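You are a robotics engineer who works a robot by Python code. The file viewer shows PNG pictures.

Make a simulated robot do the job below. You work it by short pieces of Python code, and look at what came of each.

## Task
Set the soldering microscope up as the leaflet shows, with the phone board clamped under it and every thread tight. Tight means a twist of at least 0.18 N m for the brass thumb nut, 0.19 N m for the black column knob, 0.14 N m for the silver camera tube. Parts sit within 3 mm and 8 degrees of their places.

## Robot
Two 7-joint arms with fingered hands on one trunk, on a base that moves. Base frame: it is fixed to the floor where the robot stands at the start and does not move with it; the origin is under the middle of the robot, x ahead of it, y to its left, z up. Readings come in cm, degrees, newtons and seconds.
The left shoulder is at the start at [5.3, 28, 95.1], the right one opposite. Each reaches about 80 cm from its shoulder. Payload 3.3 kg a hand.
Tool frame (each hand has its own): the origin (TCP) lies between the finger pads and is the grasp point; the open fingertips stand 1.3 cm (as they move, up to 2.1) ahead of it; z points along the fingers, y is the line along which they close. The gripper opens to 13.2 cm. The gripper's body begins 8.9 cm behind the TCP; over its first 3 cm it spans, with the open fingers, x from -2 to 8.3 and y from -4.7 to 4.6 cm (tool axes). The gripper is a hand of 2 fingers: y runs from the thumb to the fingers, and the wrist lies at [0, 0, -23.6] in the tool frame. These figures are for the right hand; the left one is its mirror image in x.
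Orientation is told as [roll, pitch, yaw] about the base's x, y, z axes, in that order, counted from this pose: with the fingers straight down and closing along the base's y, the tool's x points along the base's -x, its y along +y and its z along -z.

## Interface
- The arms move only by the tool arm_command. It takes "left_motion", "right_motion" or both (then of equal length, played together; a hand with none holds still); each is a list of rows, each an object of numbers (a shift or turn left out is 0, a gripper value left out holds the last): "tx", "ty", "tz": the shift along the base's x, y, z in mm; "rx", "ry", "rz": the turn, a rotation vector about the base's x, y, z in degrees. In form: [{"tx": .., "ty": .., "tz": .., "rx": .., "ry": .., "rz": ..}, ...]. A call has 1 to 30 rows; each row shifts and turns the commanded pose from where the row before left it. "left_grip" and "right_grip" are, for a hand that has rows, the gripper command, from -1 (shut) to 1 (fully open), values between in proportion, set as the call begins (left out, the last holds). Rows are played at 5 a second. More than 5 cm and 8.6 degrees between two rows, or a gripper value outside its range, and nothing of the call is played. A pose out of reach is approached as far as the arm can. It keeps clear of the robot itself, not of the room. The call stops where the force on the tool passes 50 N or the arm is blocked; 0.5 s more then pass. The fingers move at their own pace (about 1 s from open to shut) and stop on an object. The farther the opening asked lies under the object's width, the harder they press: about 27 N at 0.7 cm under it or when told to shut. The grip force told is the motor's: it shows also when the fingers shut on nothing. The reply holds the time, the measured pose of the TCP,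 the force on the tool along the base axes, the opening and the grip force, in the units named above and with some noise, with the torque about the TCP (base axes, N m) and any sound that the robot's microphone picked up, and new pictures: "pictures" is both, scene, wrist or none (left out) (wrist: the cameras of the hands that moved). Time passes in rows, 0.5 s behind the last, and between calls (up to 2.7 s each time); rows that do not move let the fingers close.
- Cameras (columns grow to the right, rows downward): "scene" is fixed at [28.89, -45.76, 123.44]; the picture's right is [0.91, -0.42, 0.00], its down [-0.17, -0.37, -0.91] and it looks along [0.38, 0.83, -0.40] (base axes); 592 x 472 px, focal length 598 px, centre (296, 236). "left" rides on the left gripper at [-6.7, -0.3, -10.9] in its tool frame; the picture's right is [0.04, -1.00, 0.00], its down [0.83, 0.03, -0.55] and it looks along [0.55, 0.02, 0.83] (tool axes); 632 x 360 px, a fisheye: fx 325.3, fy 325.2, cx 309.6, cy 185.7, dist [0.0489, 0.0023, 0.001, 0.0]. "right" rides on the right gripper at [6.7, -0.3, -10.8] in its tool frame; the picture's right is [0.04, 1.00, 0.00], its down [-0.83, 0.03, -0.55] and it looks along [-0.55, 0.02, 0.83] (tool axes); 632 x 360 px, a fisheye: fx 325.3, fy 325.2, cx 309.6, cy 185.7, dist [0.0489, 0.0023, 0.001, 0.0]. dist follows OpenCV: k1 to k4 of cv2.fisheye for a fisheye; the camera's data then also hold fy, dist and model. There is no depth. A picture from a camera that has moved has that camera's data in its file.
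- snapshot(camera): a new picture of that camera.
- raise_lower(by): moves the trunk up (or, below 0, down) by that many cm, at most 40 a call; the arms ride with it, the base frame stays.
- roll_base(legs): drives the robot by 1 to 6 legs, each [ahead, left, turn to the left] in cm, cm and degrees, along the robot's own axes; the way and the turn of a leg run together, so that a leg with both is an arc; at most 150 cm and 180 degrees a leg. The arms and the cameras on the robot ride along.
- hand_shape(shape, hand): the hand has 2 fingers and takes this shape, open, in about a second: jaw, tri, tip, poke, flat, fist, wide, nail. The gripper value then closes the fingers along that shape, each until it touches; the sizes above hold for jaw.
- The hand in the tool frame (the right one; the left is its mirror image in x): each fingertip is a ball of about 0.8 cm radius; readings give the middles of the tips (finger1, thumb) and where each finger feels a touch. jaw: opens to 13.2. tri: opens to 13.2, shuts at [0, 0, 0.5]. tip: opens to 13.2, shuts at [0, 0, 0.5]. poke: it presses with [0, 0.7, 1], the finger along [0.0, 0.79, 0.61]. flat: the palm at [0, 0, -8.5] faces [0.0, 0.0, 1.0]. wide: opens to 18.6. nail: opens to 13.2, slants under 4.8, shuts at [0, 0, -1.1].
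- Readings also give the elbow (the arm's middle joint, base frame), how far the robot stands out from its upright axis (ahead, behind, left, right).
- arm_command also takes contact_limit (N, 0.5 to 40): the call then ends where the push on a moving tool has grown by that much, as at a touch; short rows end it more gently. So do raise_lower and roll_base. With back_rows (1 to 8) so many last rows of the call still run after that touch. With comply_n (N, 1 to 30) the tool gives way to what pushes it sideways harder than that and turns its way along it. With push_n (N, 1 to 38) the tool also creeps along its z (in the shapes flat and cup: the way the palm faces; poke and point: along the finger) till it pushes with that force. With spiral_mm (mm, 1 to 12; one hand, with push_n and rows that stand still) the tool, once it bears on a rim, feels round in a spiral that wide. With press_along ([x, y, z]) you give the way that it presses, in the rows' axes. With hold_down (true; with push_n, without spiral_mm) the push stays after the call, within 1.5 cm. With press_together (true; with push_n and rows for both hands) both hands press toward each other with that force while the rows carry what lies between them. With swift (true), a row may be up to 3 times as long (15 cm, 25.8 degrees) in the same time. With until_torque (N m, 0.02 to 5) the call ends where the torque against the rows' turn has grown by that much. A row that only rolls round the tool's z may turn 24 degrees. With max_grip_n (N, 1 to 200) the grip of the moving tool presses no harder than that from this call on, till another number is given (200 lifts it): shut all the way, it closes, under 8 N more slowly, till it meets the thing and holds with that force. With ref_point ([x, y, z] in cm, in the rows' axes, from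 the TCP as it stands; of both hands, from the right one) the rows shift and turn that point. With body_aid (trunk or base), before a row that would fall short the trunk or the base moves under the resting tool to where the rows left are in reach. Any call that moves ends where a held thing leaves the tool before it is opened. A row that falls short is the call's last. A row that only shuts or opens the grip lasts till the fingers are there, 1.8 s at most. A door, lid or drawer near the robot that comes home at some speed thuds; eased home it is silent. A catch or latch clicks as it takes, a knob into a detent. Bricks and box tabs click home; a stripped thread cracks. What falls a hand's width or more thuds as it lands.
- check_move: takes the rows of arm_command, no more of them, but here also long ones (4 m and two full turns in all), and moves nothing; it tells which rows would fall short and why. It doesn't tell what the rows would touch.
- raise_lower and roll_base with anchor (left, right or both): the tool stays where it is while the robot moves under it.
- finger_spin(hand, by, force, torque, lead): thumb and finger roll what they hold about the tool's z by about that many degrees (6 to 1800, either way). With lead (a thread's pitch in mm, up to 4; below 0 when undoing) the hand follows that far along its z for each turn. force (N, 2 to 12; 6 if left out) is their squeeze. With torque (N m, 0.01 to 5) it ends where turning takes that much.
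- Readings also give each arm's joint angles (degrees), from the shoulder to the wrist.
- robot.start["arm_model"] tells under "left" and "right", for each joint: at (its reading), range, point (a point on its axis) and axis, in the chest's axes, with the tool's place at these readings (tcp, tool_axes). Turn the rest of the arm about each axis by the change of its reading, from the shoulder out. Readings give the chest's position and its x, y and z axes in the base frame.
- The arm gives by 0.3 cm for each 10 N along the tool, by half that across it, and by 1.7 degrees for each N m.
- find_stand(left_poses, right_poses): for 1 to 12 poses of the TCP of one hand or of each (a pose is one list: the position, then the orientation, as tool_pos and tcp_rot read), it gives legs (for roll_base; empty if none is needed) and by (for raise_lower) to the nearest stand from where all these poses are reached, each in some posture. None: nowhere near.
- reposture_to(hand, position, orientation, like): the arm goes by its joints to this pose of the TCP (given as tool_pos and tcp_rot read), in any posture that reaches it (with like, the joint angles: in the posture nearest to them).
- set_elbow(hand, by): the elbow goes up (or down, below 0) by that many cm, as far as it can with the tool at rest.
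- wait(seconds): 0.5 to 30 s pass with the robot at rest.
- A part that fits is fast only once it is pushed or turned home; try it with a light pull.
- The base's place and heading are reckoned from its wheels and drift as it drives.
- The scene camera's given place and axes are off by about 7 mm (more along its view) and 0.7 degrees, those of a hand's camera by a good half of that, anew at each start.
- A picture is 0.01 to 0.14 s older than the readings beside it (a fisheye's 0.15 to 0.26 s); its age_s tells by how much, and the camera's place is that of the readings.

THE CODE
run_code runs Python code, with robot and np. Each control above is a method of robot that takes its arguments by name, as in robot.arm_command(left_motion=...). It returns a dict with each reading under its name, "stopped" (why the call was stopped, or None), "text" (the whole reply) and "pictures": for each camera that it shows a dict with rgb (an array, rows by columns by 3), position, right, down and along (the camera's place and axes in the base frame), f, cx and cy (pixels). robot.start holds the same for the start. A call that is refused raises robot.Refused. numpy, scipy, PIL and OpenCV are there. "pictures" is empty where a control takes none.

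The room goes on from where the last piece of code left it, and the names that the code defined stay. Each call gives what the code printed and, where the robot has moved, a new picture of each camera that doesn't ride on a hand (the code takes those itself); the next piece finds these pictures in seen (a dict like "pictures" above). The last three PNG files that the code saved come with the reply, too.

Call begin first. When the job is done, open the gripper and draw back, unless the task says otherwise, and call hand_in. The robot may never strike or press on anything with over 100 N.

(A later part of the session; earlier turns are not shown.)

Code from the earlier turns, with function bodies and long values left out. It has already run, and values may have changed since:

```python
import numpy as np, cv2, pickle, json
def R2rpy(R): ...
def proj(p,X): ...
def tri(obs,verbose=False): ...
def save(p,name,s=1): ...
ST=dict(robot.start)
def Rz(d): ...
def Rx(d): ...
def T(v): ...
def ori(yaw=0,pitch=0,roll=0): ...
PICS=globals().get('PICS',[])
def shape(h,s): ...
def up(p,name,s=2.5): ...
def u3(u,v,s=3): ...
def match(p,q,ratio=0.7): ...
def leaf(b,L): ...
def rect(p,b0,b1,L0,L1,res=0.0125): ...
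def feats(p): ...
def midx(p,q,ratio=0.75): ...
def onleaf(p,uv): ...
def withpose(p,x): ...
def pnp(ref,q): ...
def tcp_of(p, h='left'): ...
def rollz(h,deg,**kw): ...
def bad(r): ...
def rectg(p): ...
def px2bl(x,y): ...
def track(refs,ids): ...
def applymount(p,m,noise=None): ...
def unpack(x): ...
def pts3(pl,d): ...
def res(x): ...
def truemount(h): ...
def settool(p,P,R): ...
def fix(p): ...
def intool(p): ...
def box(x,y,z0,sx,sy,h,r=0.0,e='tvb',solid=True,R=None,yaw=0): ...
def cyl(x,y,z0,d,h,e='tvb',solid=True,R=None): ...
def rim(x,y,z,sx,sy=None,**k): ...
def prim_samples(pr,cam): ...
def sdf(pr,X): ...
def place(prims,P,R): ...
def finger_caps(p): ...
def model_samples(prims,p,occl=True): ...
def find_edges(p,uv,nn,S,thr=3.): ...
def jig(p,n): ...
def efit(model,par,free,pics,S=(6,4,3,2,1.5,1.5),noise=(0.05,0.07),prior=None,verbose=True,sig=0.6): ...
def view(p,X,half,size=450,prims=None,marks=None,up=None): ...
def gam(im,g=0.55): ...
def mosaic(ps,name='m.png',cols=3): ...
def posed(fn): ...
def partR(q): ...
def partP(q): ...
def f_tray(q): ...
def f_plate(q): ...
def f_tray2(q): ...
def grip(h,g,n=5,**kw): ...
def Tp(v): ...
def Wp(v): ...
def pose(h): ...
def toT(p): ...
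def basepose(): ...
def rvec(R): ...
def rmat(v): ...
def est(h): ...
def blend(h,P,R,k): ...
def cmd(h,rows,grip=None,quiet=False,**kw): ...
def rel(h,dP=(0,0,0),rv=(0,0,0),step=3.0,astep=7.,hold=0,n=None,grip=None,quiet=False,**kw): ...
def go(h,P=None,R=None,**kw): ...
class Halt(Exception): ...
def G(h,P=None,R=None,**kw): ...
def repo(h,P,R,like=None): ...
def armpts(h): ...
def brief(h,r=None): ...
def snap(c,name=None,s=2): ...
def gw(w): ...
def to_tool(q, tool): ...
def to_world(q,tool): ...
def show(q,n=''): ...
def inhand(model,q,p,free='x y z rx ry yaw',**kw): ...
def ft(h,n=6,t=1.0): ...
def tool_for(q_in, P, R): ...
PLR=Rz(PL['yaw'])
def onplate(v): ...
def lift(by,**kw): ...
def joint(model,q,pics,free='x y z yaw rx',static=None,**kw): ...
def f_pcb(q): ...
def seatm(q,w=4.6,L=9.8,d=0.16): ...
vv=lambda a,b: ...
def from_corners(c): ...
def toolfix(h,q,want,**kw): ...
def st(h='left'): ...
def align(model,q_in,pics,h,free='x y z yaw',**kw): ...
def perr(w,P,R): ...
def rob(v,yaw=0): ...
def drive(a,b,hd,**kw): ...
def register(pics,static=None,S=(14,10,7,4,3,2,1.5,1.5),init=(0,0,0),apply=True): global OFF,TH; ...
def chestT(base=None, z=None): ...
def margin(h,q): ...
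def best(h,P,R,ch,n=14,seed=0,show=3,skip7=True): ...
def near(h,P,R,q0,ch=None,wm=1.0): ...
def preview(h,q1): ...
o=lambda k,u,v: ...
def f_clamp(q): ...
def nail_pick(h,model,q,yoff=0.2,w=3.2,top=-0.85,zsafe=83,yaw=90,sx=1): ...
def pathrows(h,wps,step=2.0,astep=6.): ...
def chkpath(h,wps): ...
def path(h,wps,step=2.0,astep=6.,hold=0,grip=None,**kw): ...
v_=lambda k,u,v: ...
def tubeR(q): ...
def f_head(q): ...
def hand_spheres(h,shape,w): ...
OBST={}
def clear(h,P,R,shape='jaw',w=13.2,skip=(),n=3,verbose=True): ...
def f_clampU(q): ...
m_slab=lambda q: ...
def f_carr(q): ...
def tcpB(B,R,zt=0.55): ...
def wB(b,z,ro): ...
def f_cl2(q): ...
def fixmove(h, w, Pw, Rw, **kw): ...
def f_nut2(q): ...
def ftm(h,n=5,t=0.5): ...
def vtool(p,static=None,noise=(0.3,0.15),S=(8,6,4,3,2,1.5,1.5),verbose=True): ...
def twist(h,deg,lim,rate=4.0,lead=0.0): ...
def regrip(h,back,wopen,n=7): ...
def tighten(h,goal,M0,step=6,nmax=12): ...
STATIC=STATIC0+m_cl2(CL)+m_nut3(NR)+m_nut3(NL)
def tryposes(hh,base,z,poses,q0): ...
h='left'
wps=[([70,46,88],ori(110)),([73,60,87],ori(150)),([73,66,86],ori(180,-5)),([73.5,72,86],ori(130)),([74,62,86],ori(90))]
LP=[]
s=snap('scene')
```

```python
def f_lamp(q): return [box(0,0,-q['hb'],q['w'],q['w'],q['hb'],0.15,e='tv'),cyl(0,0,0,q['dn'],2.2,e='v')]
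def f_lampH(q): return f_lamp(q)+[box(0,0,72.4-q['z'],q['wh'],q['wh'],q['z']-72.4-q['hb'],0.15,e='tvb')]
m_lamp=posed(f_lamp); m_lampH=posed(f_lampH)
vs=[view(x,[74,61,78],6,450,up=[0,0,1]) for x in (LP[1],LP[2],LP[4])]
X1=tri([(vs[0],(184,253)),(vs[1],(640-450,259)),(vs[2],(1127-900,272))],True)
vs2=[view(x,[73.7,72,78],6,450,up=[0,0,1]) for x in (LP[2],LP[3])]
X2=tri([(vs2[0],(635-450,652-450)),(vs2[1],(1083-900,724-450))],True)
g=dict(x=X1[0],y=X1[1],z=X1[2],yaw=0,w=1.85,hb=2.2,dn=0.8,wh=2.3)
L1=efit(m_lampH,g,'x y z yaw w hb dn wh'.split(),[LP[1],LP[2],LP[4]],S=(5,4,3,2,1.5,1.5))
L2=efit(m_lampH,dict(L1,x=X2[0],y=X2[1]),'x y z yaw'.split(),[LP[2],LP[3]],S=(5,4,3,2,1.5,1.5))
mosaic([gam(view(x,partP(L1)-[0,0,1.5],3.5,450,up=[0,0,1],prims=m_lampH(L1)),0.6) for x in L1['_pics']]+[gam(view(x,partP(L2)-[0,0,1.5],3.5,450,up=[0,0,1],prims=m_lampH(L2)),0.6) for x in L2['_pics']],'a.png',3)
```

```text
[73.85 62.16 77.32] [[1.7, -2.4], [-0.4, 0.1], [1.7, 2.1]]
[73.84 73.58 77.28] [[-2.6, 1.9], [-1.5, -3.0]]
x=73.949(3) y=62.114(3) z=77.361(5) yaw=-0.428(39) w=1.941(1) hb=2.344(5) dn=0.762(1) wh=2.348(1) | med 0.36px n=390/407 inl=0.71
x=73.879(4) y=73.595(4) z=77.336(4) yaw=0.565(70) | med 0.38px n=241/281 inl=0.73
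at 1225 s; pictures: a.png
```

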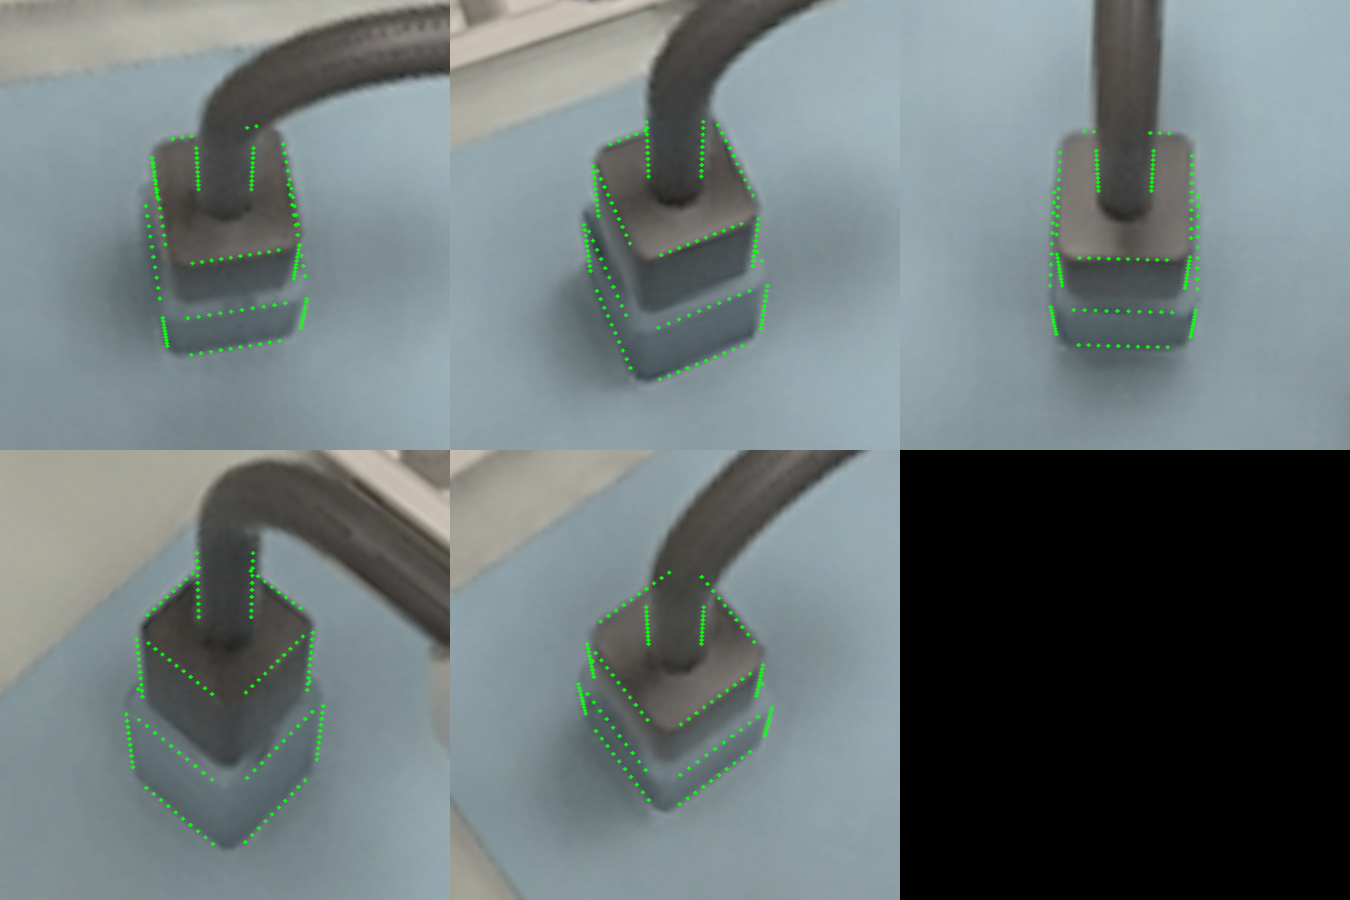

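```python
def lampobs(q,holder=False):
    pr=[box(0,0,-2.34,1.94,1.94,2.34),cyl(0,0,0,0.8,4.0),box(0,-2.0,3.3,0.8,4.6,2.0),box(0,-5.6,2.4,2.6,3.4,2.9)]
    return place(pr,partP(q),partR(q))
hd1=tri([(vs[0],(346,132)),(vs[1],(787-450,96)),(vs[2],(1131-900,50))],True); print(hd1-partP(L1))
OBST['lampR']=lampobs(L1); OBST['lampL']=lampobs(L2)
SOCK={'R':onplate([0,-12.8,2.63]),'L':onplate([0,12.8,2.63]),'C':onplate([12.5,0,4.5])}; print(SOCK)
Pg=np.array([L1['x'],L1['y'],77.0]); Rg=ori(90+L1['yaw'])
wps=[(Pg,Rg),(Pg+[0,0,5],Rg),([73,46,84],ori(85)),([67,36,84],ori(25)),([61,25,83],ori(-55)),([57.16,19.53,82],ori(-90)),([57.16,19.53,78.4],ori(-90))]
for P_,R_ in wps: clear(h,P_,R_,'jaw',3.5,skip=('lampR',))
for dz in (0,2,4,6): clear(h,Pg+[0,0,dz],Rg,'jaw',3.5,n=1)
chkpath(h,wps)
```

```text
[73.91 58.1  81.81] [[1.8, -0.7], [-1.8, 0.4], [0.6, 0.2]]
[-0.04 -4.01  4.45]
{'R': array([57.16, 19.54, 76.42]), 'L': array([57.05, 45.13, 76.42]), 'C': array([69.61, 32.39, 78.29])}
clear [73.9 62.1 77. ] [(0.5, 'eye2', [0, 4, -1]), (3.3, 'leaflet', [0, -4, -1]), (3.4, 'spacer', [0, 5, -5])]
clear [73.9 62.1 82. ] [(3.5, 'lampL', [0, 3, 0]), (4.0, 'spacer', [0, 5, -3]), (4.1, 'eye2', [0, 3, 0])]
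clear [73 46 84] [(7.5, 'spacer', [0, 4, -1]), (7.7, 'leaflet', [0, -4, -1]), (8.9, 'slab', [0, 3, 0])]
clear [67 36 84] [(4.4, 'plate', [0, -3, 0]), (8.9, 'slab', [0, 3, 0]), (9.2, 'nutL', [0, 3, 0])]
clear [61 25 83] [(4.9, 'nutR', [0, -3, 0]), (5.8, 'plate', [0, -3, 0]), (7.9, 'slab', [0, 3, 0])]
clear [57.2 19.5 82. ] [(4.4, 'plate', [0, -3, 0]), (6.1, 'nutR', [0, -3, 0]), (6.9, 'slab', [0, 3, 0])]
clear [57.2 19.5 78.4] [(1.2, 'plate', [0, -3, 0]), (3.3, 'slab', [0, 3, 0]), (4.5, 'nutR', [0, -3, 0])]
clear [73.9 62.1 77. ] [(0.5, 'eye2', [0, 4, -1])]
clear [73.9 62.1 79. ] [(1.1, 'lampR', [0, 3, 0])]
clear [73.9 62.1 81. ] [(1.3, 'lampR', [0, 3, 0])]
clear [73.9 62.1 83. ] [(1.3, 'lampR', [0, -3, 0])]
every row is in reach
left fingertips at the last pose, as now bent (base frame): [[53.9, 32.6, 77.9], [49.0, 31.5, 77.9]]
at 1225 s; pictures: scene
```

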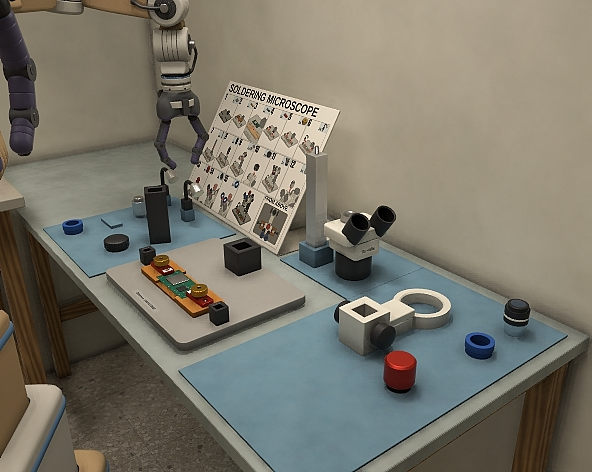

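```python
Pg=np.array([L1['x'],L1['y'],77.12])
grip(h,gw(3.0),3,quiet=True)
G(h,Pg+[0,0,2.0],Rg,step=1.5,hold=3,contact_limit=4)
p=snap(h); q=efit(m_lampH,L1,'x y yaw'.split(),[p],S=(6,4,3,2,1.5,1.5))
qi=to_tool(q,p['tool']); show(qi)
G(h,[q['x'],q['y'],77.12],ori(90+q['yaw']*0.5),step=0.7,hold=3,contact_limit=3)
p=snap(h); q=efit(m_lampH,q,'x y yaw'.split(),[p],S=(6,4,3,2,1.5,1.5))
print(p['tool'][1].T@(partP(q)-p['tool'][0]), ST['left_fingertips'])
v=view(p,partP(q)-[0,0,1],5,700,prims=m_lampH(q)); save(gam(v,0.6),'a.png')
```

```text
l P=[74.01 62.3  79.24] rpy=[ 0.1 -0.1 89.3] w=3.11 g=0.1 F=[-0.   0.1 -0. ] M=[ 0.01 -0.02 -0.01] q=[90, 81, -118, 83, -61, 3, -54]
x=73.911(5) y=62.129(5) yaw=0.218(45) | med 0.35px n=134/134 inl=0.87
 [0.14 0.04 1.82] rx,ry,yaw [0 0 0]
l P=[73.89 62.12 77.01] rpy=[ 0.   0.  89.8] w=3.11 g=0.0 F=[-0.2 -0.1 -0.3] M=[0.   0.   0.01] q=[86, 79, -119, 80, -56, 4, -53]
x=73.901(5) y=62.194(5) yaw=-0.242(42) | med 0.31px n=122/134 inl=0.75
[-0.    0.07 -0.36] [[0.05, 2.22, 0.54], [0.01, -2.31, 0.39]]
at 1231 s; pictures: scene, a.png
```

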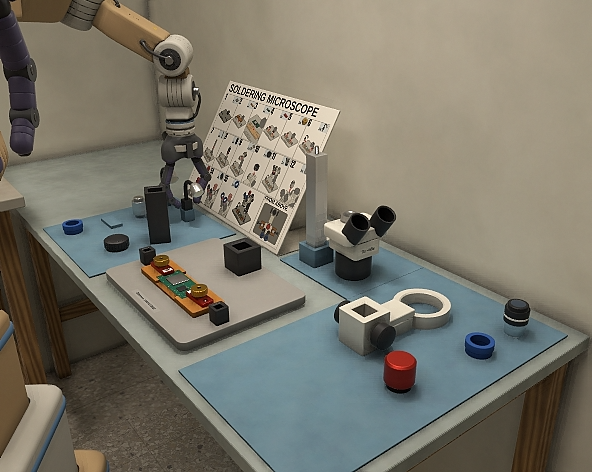

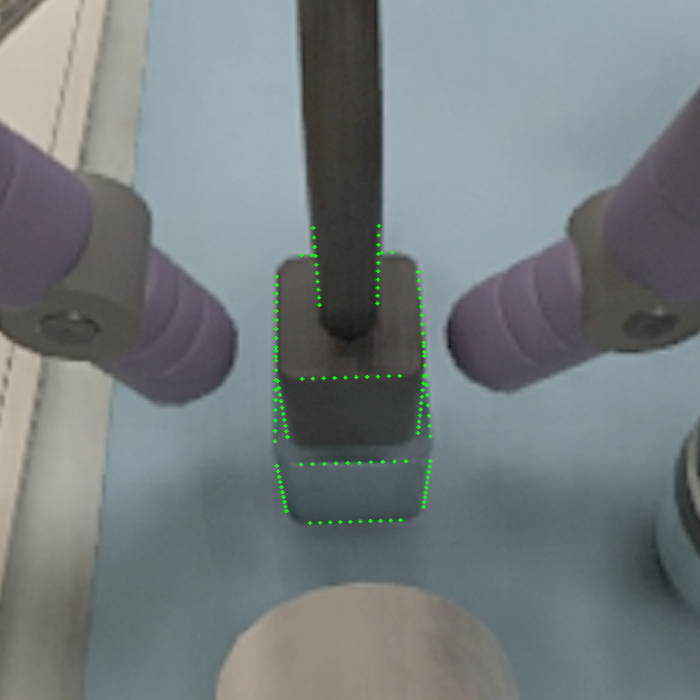

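```python
L1=q
rel(h,[-0.06,0,0],n=1,quiet=True)
grip(h,-1,6,max_grip_n=20); 
p0=snap(h); qi0=inhand(m_lamp,to_tool(L1,p0['tool']),p0,free='x y yaw')
r=rel(h,[0,0,3.6],n=9,contact_limit=10,hold=2)
p=snap(h); qi=inhand(m_lamp,qi0,p,free='x y yaw'); qi2=inhand(m_lamp,qi,p,free='x y z yaw rx ry')
s=snap('scene'); X=est(h)[0]
mosaic([gam(view(p,X-[0,0,1],4.5,600,prims=m_lamp(to_world(qi,p['tool']))),0.6),gam(view(s,X,7,600,up=[0,0,1]),0.6)],'a.png')
```

```text
l P=[73.87 62.14 77.  ] rpy=[ 0.   0.  89.8] w=1.79 g=20.6 F=[ 0.3 -0.3  0.2] M=[0.01 0.01 0.  ] q=[86, 79, -119, 81, -56, 4, -53] | left_touch: [[-0.06, 1.16, 0.43], [0.01, -0.9, 0.35]]
x=0.025(2) y=-0.004(1) yaw=-2.402(103) | med 0.32px n=41/60 inl=0.66
  world [73.9  62.14 77.39] rx,ry,yaw [ 0.   -0.02 -2.63]
l P=[73.87 62.14 80.76] rpy=[ 0.   0.  89.8] w=1.79 g=20.4 F=[-0.2  0.2 -0.6] M=[ 0.01 -0.03  0.02] q=[92, 83, -115, 84, -65, 2, -53] | left_touch: [[0.01, 1.1, 0.38], [0.02, -0.89, 0.45]]
x=0.048(2) y=-0.001(1) yaw=4.326(81) | med 0.28px n=47/60 inl=0.77
  world [73.88 62.1  81.04] rx,ry,yaw [ 0.01 -0.02  4.08]
x=0.124(4) y=0.013(1) z=-0.249(6) yaw=1.412(137) rx=2.396(96) ry=0.993(42) | med 0.22px n=48/55 inl=0.81
  world [73.86 62.02 80.92] rx,ry,yaw [2.41 0.97 1.16]
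at 1236 s; pictures: scene, a.png
```

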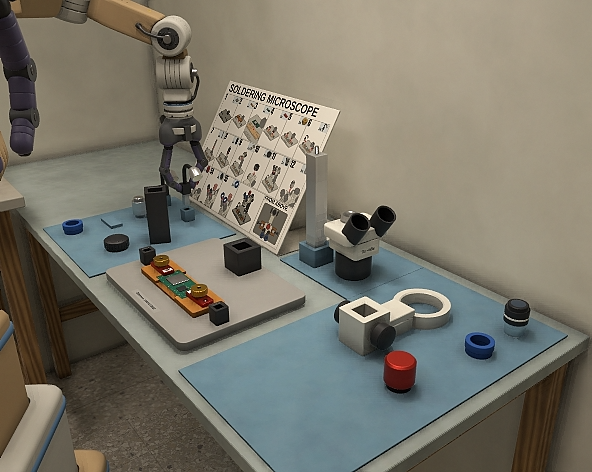

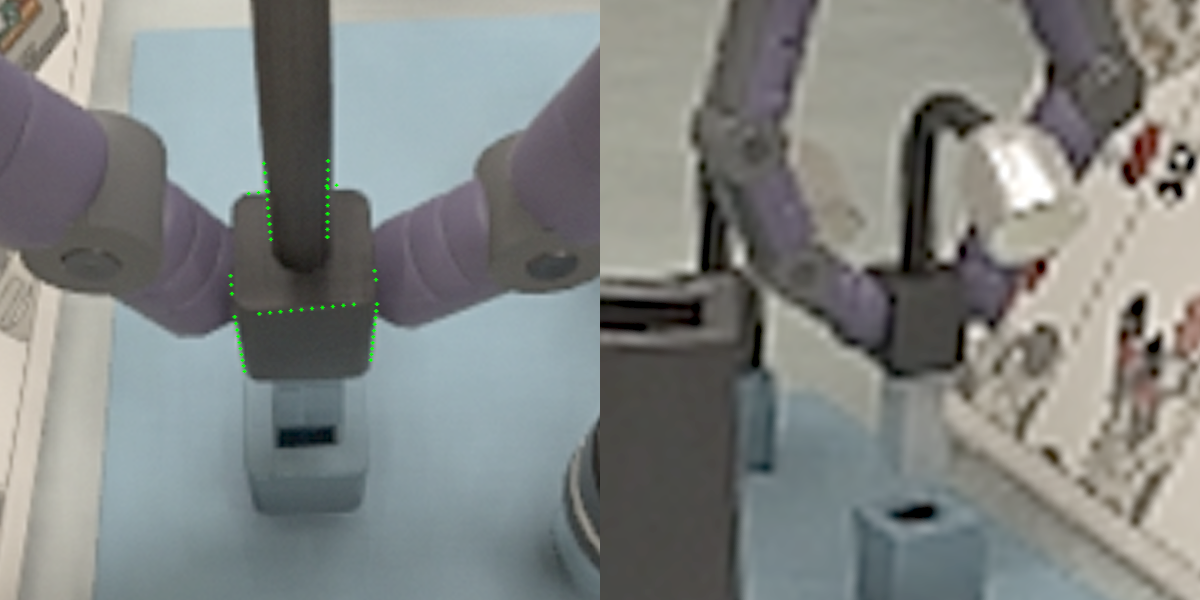

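```python
def f_lamp(q): return [box(0,0,-2.34,1.94,1.94,2.34,0.2,e='fvb'),cyl(0,0,0,0.76,3.0,e='v'),box(0,0,-2.34-q['lp'],q['wp'],q['wp'],q['lp'],0.05,e='vb')]
m_lamp=posed(f_lamp)
g=dict(qi0,yaw=0,lp=2.4,wp=1.2)
qi=inhand(m_lamp,g,p,free='x y yaw lp wp',S=(5,4,3,2,1.5,1.5))
qi2=inhand(m_lamp,qi,p,free='x y z yaw rx ry',S=(4,3,2,1.5,1.5))
mosaic([gam(view(x,X-[0,0,1.5],3.5,600,prims=m_lamp(to_world(qq,p['tool'])),up=[0,0,1]),0.6) for x,qq in ((p,qi),(s,qi))],'a.png')
```

```text
x=0.053(1) y=0.056(1) yaw=-0.423(77) lp=2.881(4) wp=1.265(2) | med 0.22px n=77/84 inl=0.81
  world [73.82 62.09 81.04] rx,ry,yaw [ 0.01 -0.02 -0.67]
x=0.032(4) y=0.022(1) z=-0.346(6) yaw=1.893(93) rx=-0.411(28) ry=0.223(17) | med 0.28px n=81/83 inl=0.77
  world [73.86 62.11 81.02] rx,ry,yaw [-0.4   0.21  1.64]
at 1236 s; pictures: a.png
```

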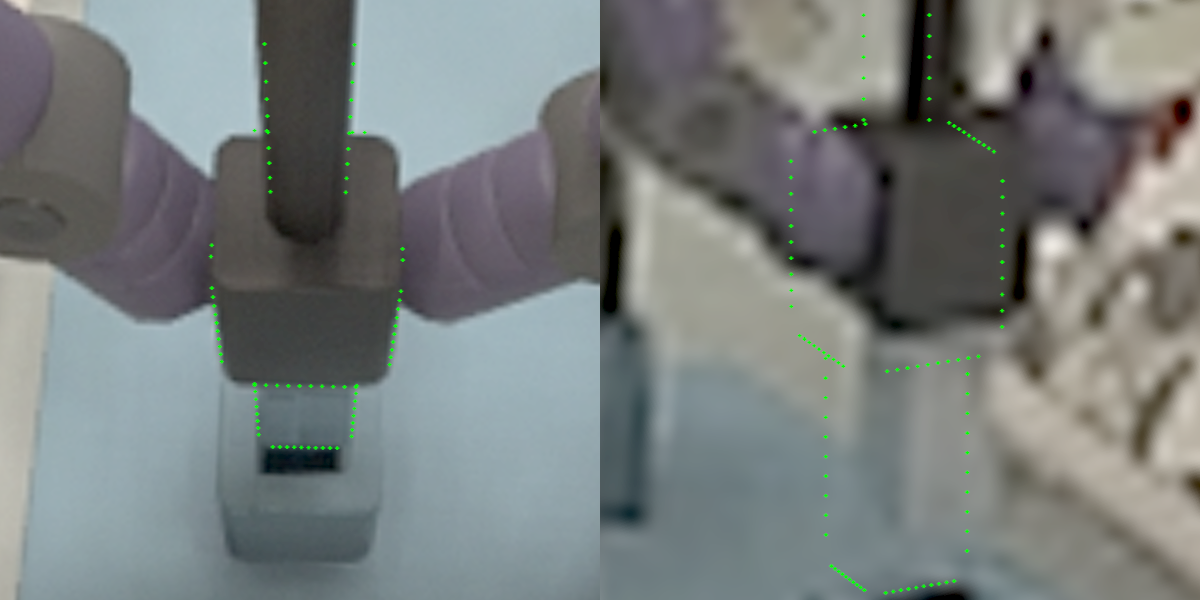

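```python
QI=dict(qi,x=0.04,y=0.03,yaw=0,lp=2.55,wp=1.22)
Rw=PLR@Rz(-180); tg=SOCK['R']+[0,0,0.7+2.55+2.34]
Pt,Rt=tool_for(QI,tg,Rw); print(Pt,R2rpy(Rt))
wps=[([74,61,83],Rg),([73,46,84.5],ori(85)),([67,36,84.5],ori(25)),([61,25,84],ori(-55)),(Pt+[0,0,1.2],Rt),(Pt,Rt)]
path(h,wps,step=2.5,astep=7,hold=3)
p=snap(h); qi=inhand(m_lamp,QI,p,free='x y',S=(4,3,2,1.5,1.5)); qi2=inhand(m_lamp,qi,p,free='x y yaw rx ry',S=(4,3,2,1.5,1.5))
w_=align(m_lamp,qi,[p],h,free='x y z yaw'); show(w_); print(tg)
s=snap('scene'); X=est(h)[0]
mosaic([gam(view(p,X-[0,0,3],4.5,600,prims=m_lamp(to_world(qi,p['tool']))+STATIC),0.6),gam(view(s,X-[0,0,2],6,600,up=[0,0,1]),0.6)],'a.png')
```

```text
[57.13 19.49 81.64] [  0.04   0.01 -89.63]
l P=[57.   19.34 81.65] rpy=[ -0.1   0.2 -89.4] w=1.78 g=19.9 F=[ 0.4  0.1 -1. ] M=[-0.   -0.02  0.  ] q=[99, 11, -122, 97, -59, 4, -150] | left_touch: [[0.07, 1.03, 0.42], [-0.03, -0.93, 0.47]]
x=0.022(1) y=0.047(0) | med 0.30px n=64/82 inl=0.86
  world [57.14 19.46 81.99] rx,ry,yaw [   0.11    0.12 -179.57]
x=0.162(2) y=-0.004(1) yaw=2.978(105) rx=4.176(31) ry=0.497(15) | med 0.16px n=70/83 inl=0.87
  world [57.09 19.6  82.  ] rx,ry,yaw [  -4.06   -0.41 -176.58]
x=57.182(1) y=19.257(3) z=82.066(7) yaw=-176.541(90) | med 0.40px n=339/521 inl=0.75
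 [57.18 19.26 82.07] rx,ry,yaw [   0.11    0.12 -176.54]
[57.16 19.54 82.01]
at 1245 s; pictures: scene, a.png
```

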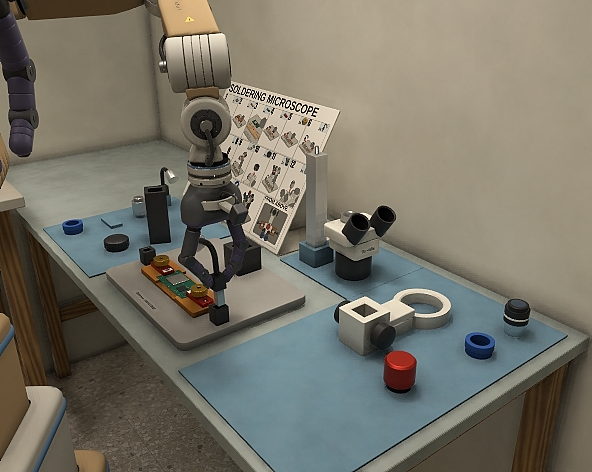

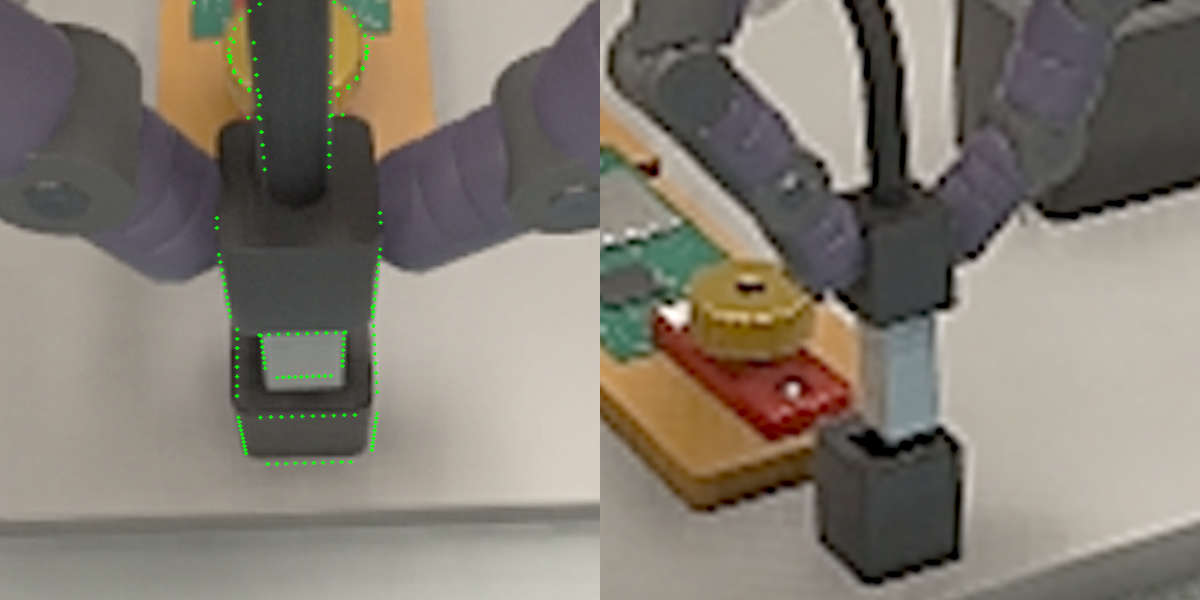

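```python
pj=PICS[p0['id']+1]
def crop(x): return cv2.resize(gam(x,0.7)[60:360,230:400],None,fx=2.6,fy=2.6,interpolation=cv2.INTER_CUBIC)
mosaic([crop(x) for x in (p0,pj,p)],'a.png',3)
for rx in (0,2,4):
    w=to_world(dict(qi0,yaw=0),p['tool']); Rr=partR(w)@Rx(rx); piv=partP(w)+partR(w)@[0,0,-0.85]
    print(rx,proj(p,piv+Rr@(np.array([0,-4.01,4.45])+[0,0,0.85])),proj(p,piv+Rr@(np.array([0,0.61,-4.89])+[0,0,0.85])))
```

```text
0 [322.67 333.03] [315.52 116.12]
2 [322.61 332.26] [315.45 113.74]
4 [322.55 331.3 ] [315.37 111.38]
at 1245 s; pictures: a.png
```

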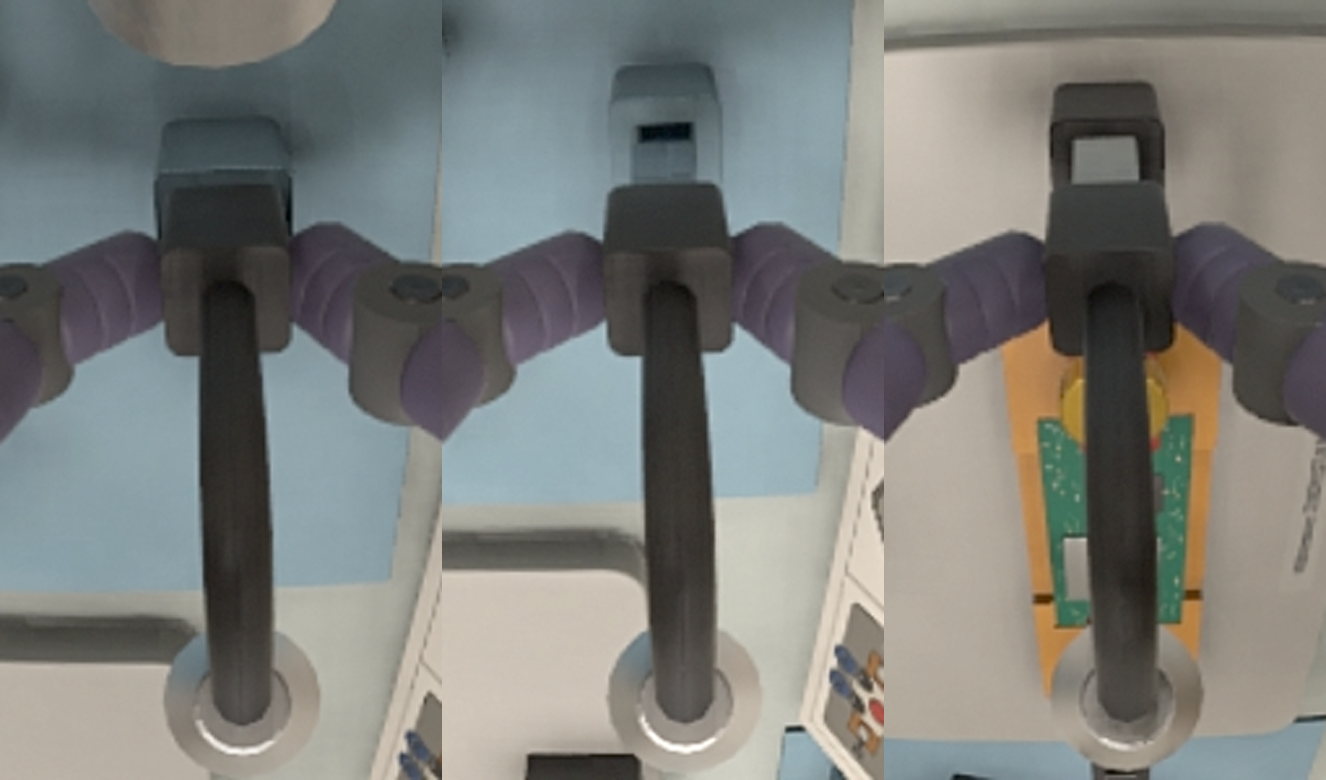

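```python
def m_lampP(q):   # origin at the pinch point, 0.85 under the body's top
    return place(place(f_lamp(q),[0,0,0.85],np.eye(3)),partP(q),partR(q))
QP=dict(QI,rx=2.5,ry=0,yaw=0); c=partP(QI)+partR(QI)@[0,0,-0.85]; QP.update(x=c[0],y=c[1],z=c[2])
QP=inhand(m_lampP,QP,p,free='x y rx',S=(4,3,2,1.5,1.5))
def lamp_state(p,QP,sock):
    Pv,Rv,pp=vtool(p,[s_ for s_ in STATIC]+[dict(x,e='') for x in m_lampP(to_world(QP,p['tool']))])
    w=to_world(QP,(Pv,Rv)); tip=partP(w)+partR(w)@[0,0,-4.04]
    print('tool',Pv,'plug end - socket',tip-sock,'axis',partR(w)[:,2].round(3)); return w,tip,pp
w_,tip,pp=lamp_state(p,QP,SOCK['R'])
fixmove(h,w_,SOCK['R']+[0,0,4.04+0.25],Rw,n=2,hold=3)
p=snap(h); QP=inhand(m_lampP,QP,p,free='x y rx',S=(4,3,2,1.5,1.5)); w_,tip,pp=lamp_state(p,QP,SOCK['R'])
s=snap('scene'); X=est(h)[0]
mosaic([gam(view(pp,X-[0,0,3],3.5,600,prims=m_lampP(w_)+STATIC),0.5),gam(view(s,X-[0,0,4],4,600,up=[0,0,1]),0.6)],'a.png')
```

```text
x=0.103(2) y=0.051(0) rx=4.231(36) | med 0.28px n=69/82 inl=0.94
  world [57.15 19.54 81.14] rx,ry,yaw [  -4.12    0.08 -179.56]
 | med 0.42px n=270/431 inl=0.74
tool [57.18 19.25 81.63] plug end - socket [ 0.05 -0.46  0.7 ] axis [0.   0.07 1.  ]
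l P=[56.98 19.74 81.02] rpy=[  0.3   4.2 -89.8] w=1.78 g=20.1 F=[ 0.1  0.1 -0.5] M=[ 0.04 -0.01 -0.03] q=[98, 7, -122, 92, -62, 7, -151] | left_touch: [[-0.03, 1.09, 0.39], [-0.06, -1.03, 0.43]]
x=0.027(1) y=0.049(1) rx=0.301(33) | med 0.34px n=71/82 inl=0.89
  world [57.06 19.7  80.65] rx,ry,yaw [   3.86   -0.16 -179.92]
 | med 0.33px n=295/461 inl=0.75
tool [57.11 19.37 81.23] plug end - socket [0.   0.17 0.3 ] axis [-0.   -0.07  1.  ]
at 1246 s; pictures: scene, a.png
```

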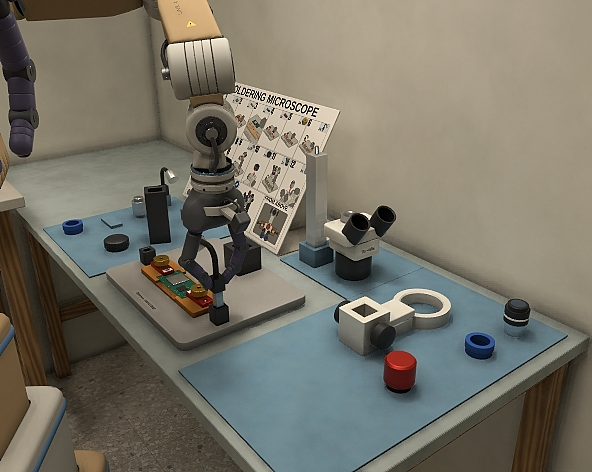

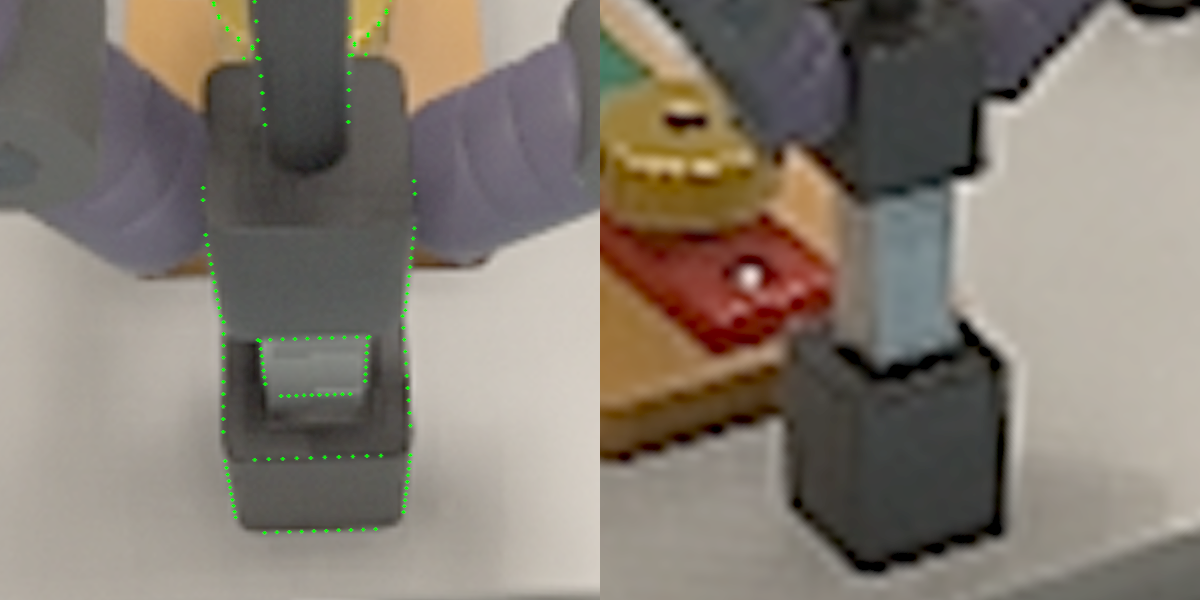

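```python
rel(h,[0.03,0.05,0],[2,0,0],n=1,hold=1,quiet=True) if False else None
r=rel(h,[0.03,0.05,-1.2],n=8,contact_limit=3)
p=snap(h); s=snap('scene'); X=est(h)[0]
mosaic([gam(view(p,X-[0,0,2.5],3.5,600),0.5),gam(view(s,X-[0,0,3],4,600,up=[0,0,1]),0.6)],'a.png')
```

```text
l P=[57.09 19.63 79.96] rpy=[  0.2   4.2 -89.8] w=1.78 g=20.2 F=[-1.3  0.   0.8] M=[0.   0.09 0.05] q=[96, 7, -123, 91, -61, 6, -152] | left_touch: [[-0.04, 0.96, 0.42], [0.04, -1.02, 0.42]]
at 1249 s; pictures: scene, a.png
```

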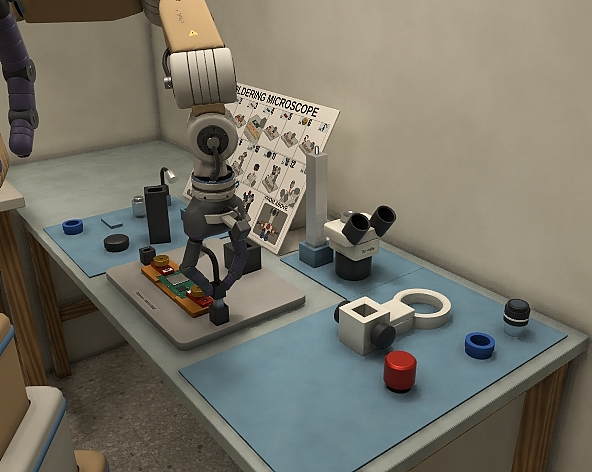

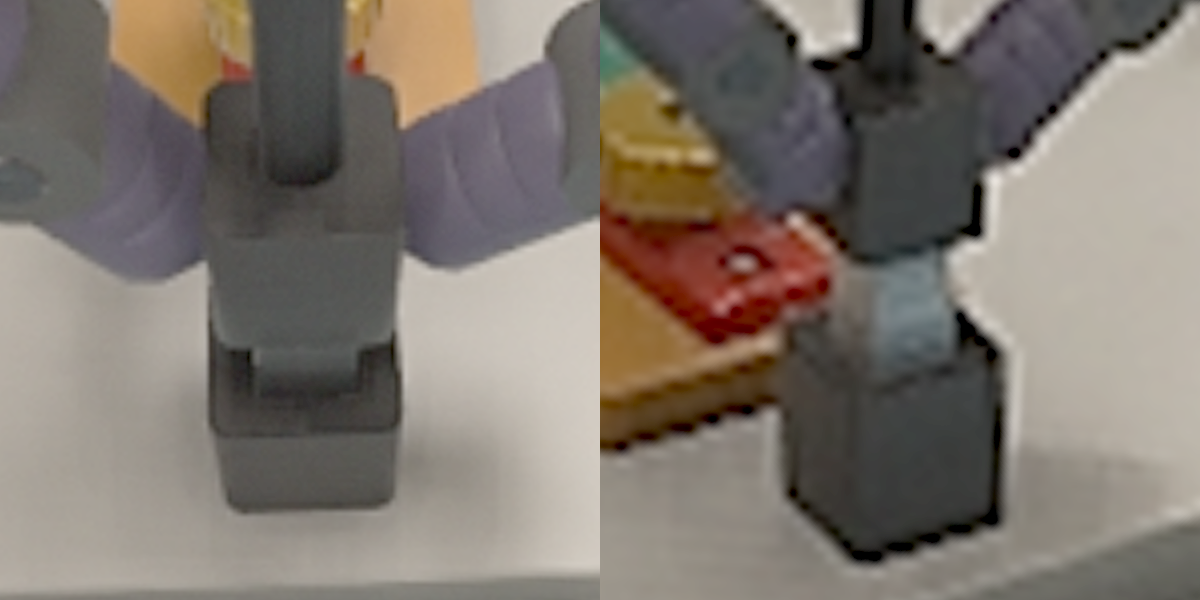

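```python
rel(h,[-0.07,0,0],n=1,hold=2)
r=rel(h,[0,0,-2.0],n=12,contact_limit=5)
r=rel(h,n=1,hold=2)
p=snap(h); s=snap('scene'); X=est(h)[0]
mosaic([gam(view(p,X-[0,0,2.5],3.5,600),0.5),gam(view(s,X-[0,0,2],4,600,up=[0,0,1]),0.6)],'a.png')
```

```text
l P=[57.07 19.59 80.01] rpy=[  0.2   4.2 -89.8] w=1.78 g=19.4 F=[-0.7  0.1 -0.4] M=[-0.03 -0.04 -0.02] q=[97, 7, -123, 91, -61, 6, -152] | left_touch: [[0.0, 0.95, 0.4], [-0.04, -0.99, 0.42]]
l P=[57.02 19.59 78.32] rpy=[  0.3   4.2 -89.8] w=1.81 g=20.2 F=[-1.3  0.3  0.4] M=[-0.   -0.01  0.01] q=[94, 6, -124, 89, -60, 5, -153] STOP:stopped in row 12 (left hand): the force on the tool changed by as much as was asked; the commanded pose now lies on the row's line, as far along as the tool got | left_touch: [[-0.04, 1.05, 0.36], [-0.05, -0.93, 0.46]] / stopped in row 12 (left hand): the force on the tool changed by as much as was asked; the commanded pose now lies on the row's line, as far along as the tool got
l P=[56.98 19.65 78.38] rpy=[  0.2   4.1 -90. ] w=1.81 g=19.9 F=[0.5 0.  0.6] M=[-0.01 -0.02  0.03] q=[94, 6, -124, 89, -60, 5, -153] | left_touch: [[-0.02, 1.11, 0.44], [0.0, -0.95, 0.37]]
at 1254 s; pictures: scene, a.png
```

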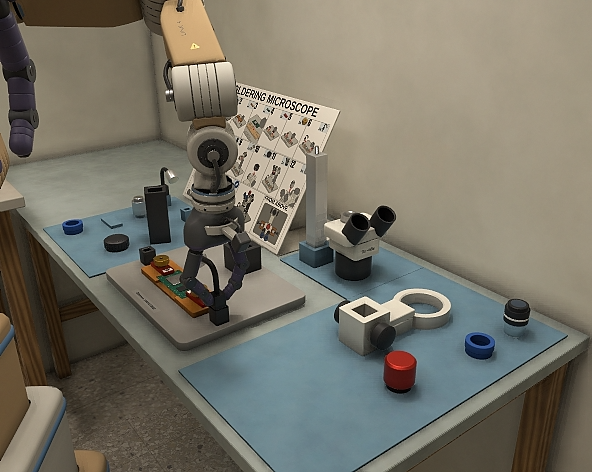

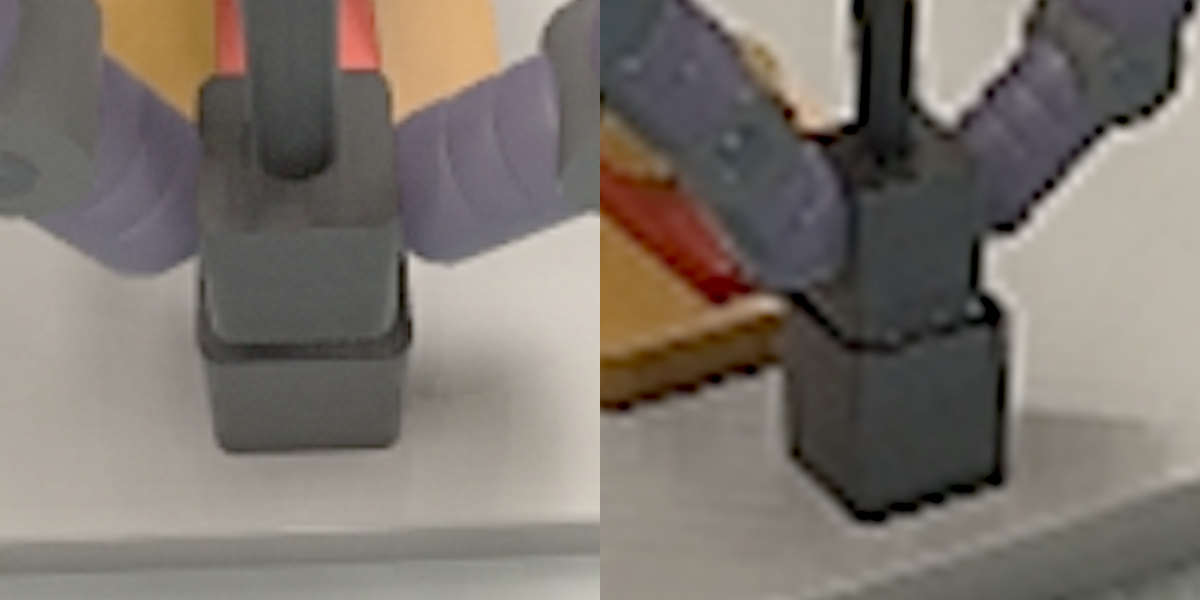

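```python
r=rel(h,n=4,push_n=8)
rel(h,[0,0,0.2],n=1,quiet=True)
grip(h,gw(3.6),4,quiet=True)
p=snap(h)
LR=joint(m_lamp,dict(x=SOCK['R'][0],y=SOCK['R'][1],z=78.76,yaw=180.2,rx=0,ry=0,lp=0.01,wp=1.2),[p],free='z')
OBST['lampR']=lampobs(LR)
Pg=np.array([L2['x'],L2['y'],77.05]); Rg=ori(90)
wps=[([57.1,19.5,87.5],ori(-90)),([61,25,88],ori(-55)),([67,36,88],ori(25)),([73,50,87],ori(85)),([74,66,87],ori(90)),(Pg+[0,0,9],Rg),(Pg+[0,0,2],Rg)]
for P_,R_ in wps: clear(h,P_,R_,'jaw',3.6,n=2)
clear(h,Pg,Rg,'jaw',3.1,skip=('lampL',))
chkpath(h,wps)
```

```text
l P=[57.01 19.78 78.28] rpy=[  0.3   4.1 -90. ] w=1.82 g=20.2 F=[ 0.9 -0.6  5.2] M=[-0.01 -0.02 -0.02] q=[94, 6, -124, 89, -60, 5, -153] | left_touch: [[0.02, 1.12, 0.44], [0.04, -0.84, 0.32]]
z=78.806(3) | med 0.41px n=363/545 inl=0.78
clear [57.1 19.5 87.5] [(2.8, 'lampR', [0, 3, 0]), (9.8, 'plate', [0, 3, 0])]
clear [61 25 88] [(2.6, 'lampR', [0, -3, 0]), (9.8, 'nutR', [0, -3, 0])]
clear [67 36 88] [(8.4, 'plate', [0, -3, 0]), (10.9, 'column', [-8, 0, -12])]
clear [73 50 87] [(5.3, 'spacer', [0, 3, 0]), (9.1, 'leaflet', [0, -4, -1])]
clear [74 66 87] [(3.2, 'lampL', [0, 3, 0]), (8.3, 'leaflet', [0, -4, -1])]
clear [73.9 73.6 86. ] [(2.8, 'lampL', [0, 3, 0]), (7.9, 'leaflet', [0, -4, -1])]
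clear [73.9 73.6 79. ] [(1.2, 'lampL', [0, 3, 0]), (3.7, 'tube', [0, 4, -1])]
clear [73.9 73.6 77. ] [(2.7, 'tube', [0, 4, -1]), (3.6, 'leaflet', [0, -4, -1]), (7.5, 'eye2', [0, 4, -1])]
every row is in reach
left fingertips at the last pose, as now bent (base frame): [[52.8, 87.8, 78.5], [57.9, 89.0, 78.5]]
at 1256 s; pictures: scene
```

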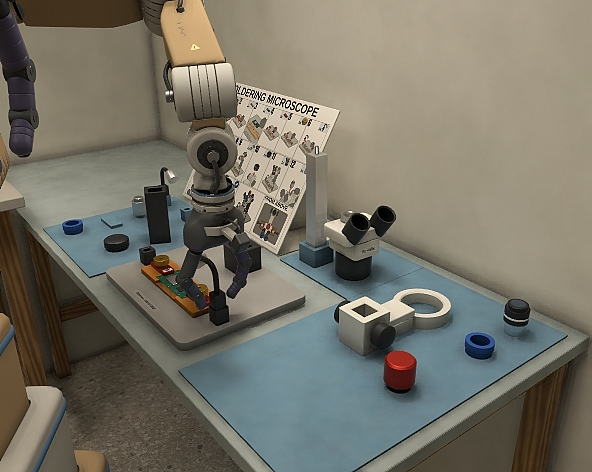

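```python
path(h,wps[:-1],step=3.5); grip(h,gw(3.1),2,quiet=True)
G(h,*wps[-1],step=1.5,hold=3,contact_limit=4)
def f_lampH(q): return [box(0,0,-2.34,1.94,1.94,2.34,0.2,e='tv'),cyl(0,0,0,0.76,2.2,e='v'),box(0,0,72.4-q['z'],2.348,2.348,q['z']-72.4-2.34,0.15,e='tvb')]
m_lampH=posed(f_lampH)
p=snap(h); q=efit(m_lampH,dict(L2,z=77.35),'x y yaw'.split(),[p],S=(6,4,3,2,1.5,1.5))
G(h,[q['x'],q['y'],77.05],ori(90+q['yaw']*0.7),step=0.7,hold=3,contact_limit=3)
p=snap(h); q=efit(m_lampH,q,'x y yaw'.split(),[p],S=(6,4,3,2,1.5,1.5))
print(p['tool'][1].T@(partP(q)-p['tool'][0]), ST['left_fingertips'])
v=view(p,partP(q)-[0,0,1],5,600,prims=m_lampH(q)); save(gam(v,0.6),'a.png')
```

```text
l P=[73.8  73.32 85.84] rpy=[ 0.   0.  89.7] w=3.66 g=0.1 F=[0.3 0.4 0.1] M=[ 0.01 -0.01 -0.03] q=[104, 92, -112, 67, -81, 3, -81]
l P=[74.04 73.63 79.31] rpy=[ 0.1 -0.1 90.2] w=3.07 g=0.0 F=[-0.3 -0.1  0.1] M=[-0.02  0.06 -0.03] q=[91, 87, -121, 64, -60, 13, -75]
x=73.887(5) y=73.615(5) yaw=-0.212(46) | med 0.39px n=131/134 inl=0.76
l P=[73.87 73.74 76.85] rpy=[ 0.1  0.  89.7] w=3.07 g=0.0 F=[-0.1 -0.  -0.2] M=[ 0.02 -0.01 -0.01] q=[85, 85, -124, 63, -54, 16, -72]
x=73.909(5) y=73.685(5) yaw=0.266(44) | med 0.36px n=130/134 inl=0.82
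[ 0.04  0.02 -0.37] [[-0.02, 2.33, 0.56], [-0.05, -2.35, 0.49]]
at 1273 s; pictures: scene, a.png
```

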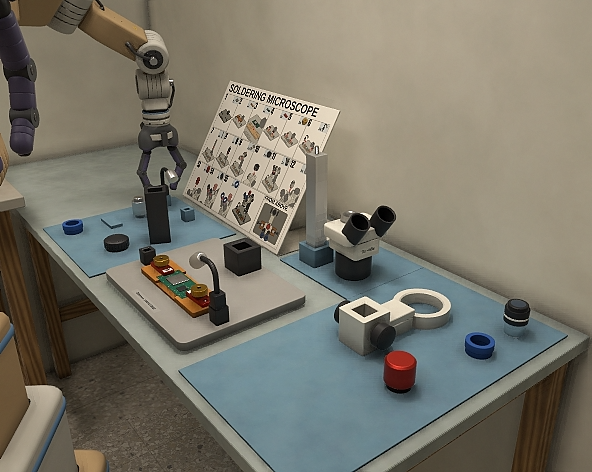

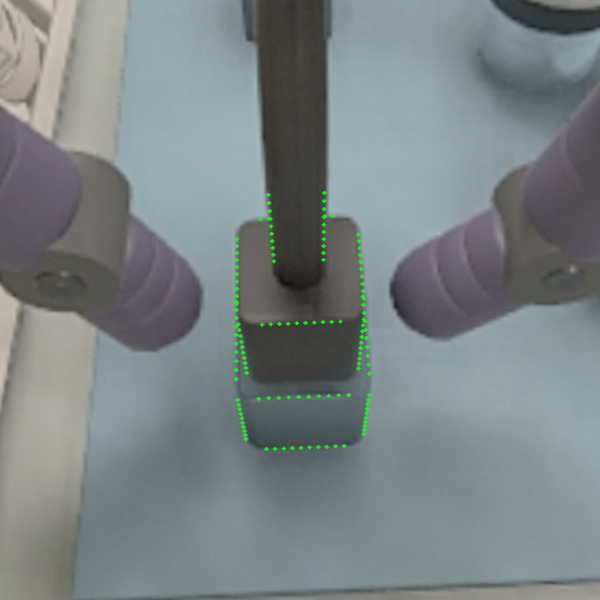

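```python
L2=q
grip(h,-1,6,max_grip_n=200)
p0=snap(h); g=to_tool(dict(L2,lp=2.55,wp=1.22),p0['tool']); c=partP(g)+partR(g)@[0,0,-0.85]; g.update(x=c[0],y=c[1],z=c[2])
r=rel(h,[0,0,3.8],n=8,contact_limit=10,hold=2)
p=snap(h); QP=inhand(m_lampP,g,p,free='x y rx',S=(4,3,2,1.5,1.5))
Rw=PLR; Pt,Rt=tool_for(dict(QP,rx=1.5),SOCK['L']+[0,0,4.04+0.7],Rw); print(Pt,R2rpy(Rt))
wps=[([74,72,83],ori(90)),([74.5,60,84],ori(90)),([72,47,84],ori(90)),([64,44.5,84],ori(90)),(Pt+[0,0,1.5],Rt),(Pt,Rt)]
for P_,R_ in wps: clear(h,P_,R_,'jaw',1.9,n=2,skip=('lampL',))
path(h,wps,step=2.5,hold=3)
p=snap(h); QP=inhand(m_lampP,QP,p,free='x y rx',S=(6,4,3,2,1.5,1.5)); w_,tip,pp=lamp_state(p,QP,SOCK['L'])
s=snap('scene'); X=est(h)[0]
mosaic([gam(view(pp,X-[0,0,3],3.5,600,prims=m_lampP(w_)+STATIC),0.5),gam(view(s,X-[0,0,3],5,600,up=[0,0,1]),0.6)],'a.png')
```

```text
l P=[73.87 73.74 76.82] rpy=[ 0.1  0.  89.7] w=1.58 g=26.9 F=[-0.1 -0.2  0.4] M=[ 0.    0.   -0.01] q=[85, 85, -124, 63, -53, 16, -72] | left_touch: [[-0.03, 1.11, 0.54], [-0.01, -0.83, 0.41]]
l P=[73.8  73.83 80.91] rpy=[ 0.1  0.  89.7] w=1.58 g=26.8 F=[-0.3  0.1 -0.4] M=[ 0.02 -0.   -0.01] q=[93, 89, -117, 66, -66, 10, -77] | left_touch: [[-0.02, 1.13, 0.41], [0.05, -0.85, 0.38]]
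x=0.152(1) y=0.057(1) rx=2.170(32) | med 0.26px n=70/84 inl=0.73
  world [73.8  73.59 80.38] rx,ry,yaw [ 2.21 -0.04  0.29]
[57.11 45.3  81.61] [ 0.16  1.57 89.71]
clear [74 72 83] [(6.4, 'tube', [0, 2, 0]), (6.9, 'leaflet', [0, -3, -1])]
clear [74.5 60.  84. ] [(4.5, 'spacer', [0, 4, -2]), (6.9, 'leaflet', [0, -3, -1])]
clear [72 47 84] [(6.8, 'spacer', [0, 3, -1]), (8.9, 'slab', [0, 2, 0])]
clear [64.  44.5 84. ] [(7.3, 'plate', [0, 2, 0]), (7.9, 'spacer', [0, 2, 0])]
clear [57.1 45.3 83.1] [(5.4, 'plate', [0, 2, 0]), (6.8, 'nutL', [0, -2, 0])]
clear [57.1 45.3 81.6] [(3.9, 'plate', [0, 2, 0]), (5.7, 'nutL', [0, -2, 0])]
l P=[56.89 45.14 81.73] rpy=[ 0.   1.6 89.8] w=1.59 g=26.8 F=[ 0.2 -0.5 -0.9] M=[ 0.02 -0.03 -0.03] q=[91, 69, -115, 137, -70, -19, 9] | left_touch: [[-0.01, 1.01, 0.6], [-0.07, -0.92, 0.4]]
x=0.192(1) y=0.053(1) rx=4.571(32) | med 0.35px n=67/82 inl=0.75
  world [56.96 45.   81.22] rx,ry,yaw [ 3.05 -0.07  0.32]
 | med 0.42px n=274/439 inl=0.67
tool [57.06 45.02 81.36] plug end - socket [-0.06 -0.09  0.46] axis [ 0.   -0.06  1.  ]
at 1282 s; pictures: scene, a.png
```

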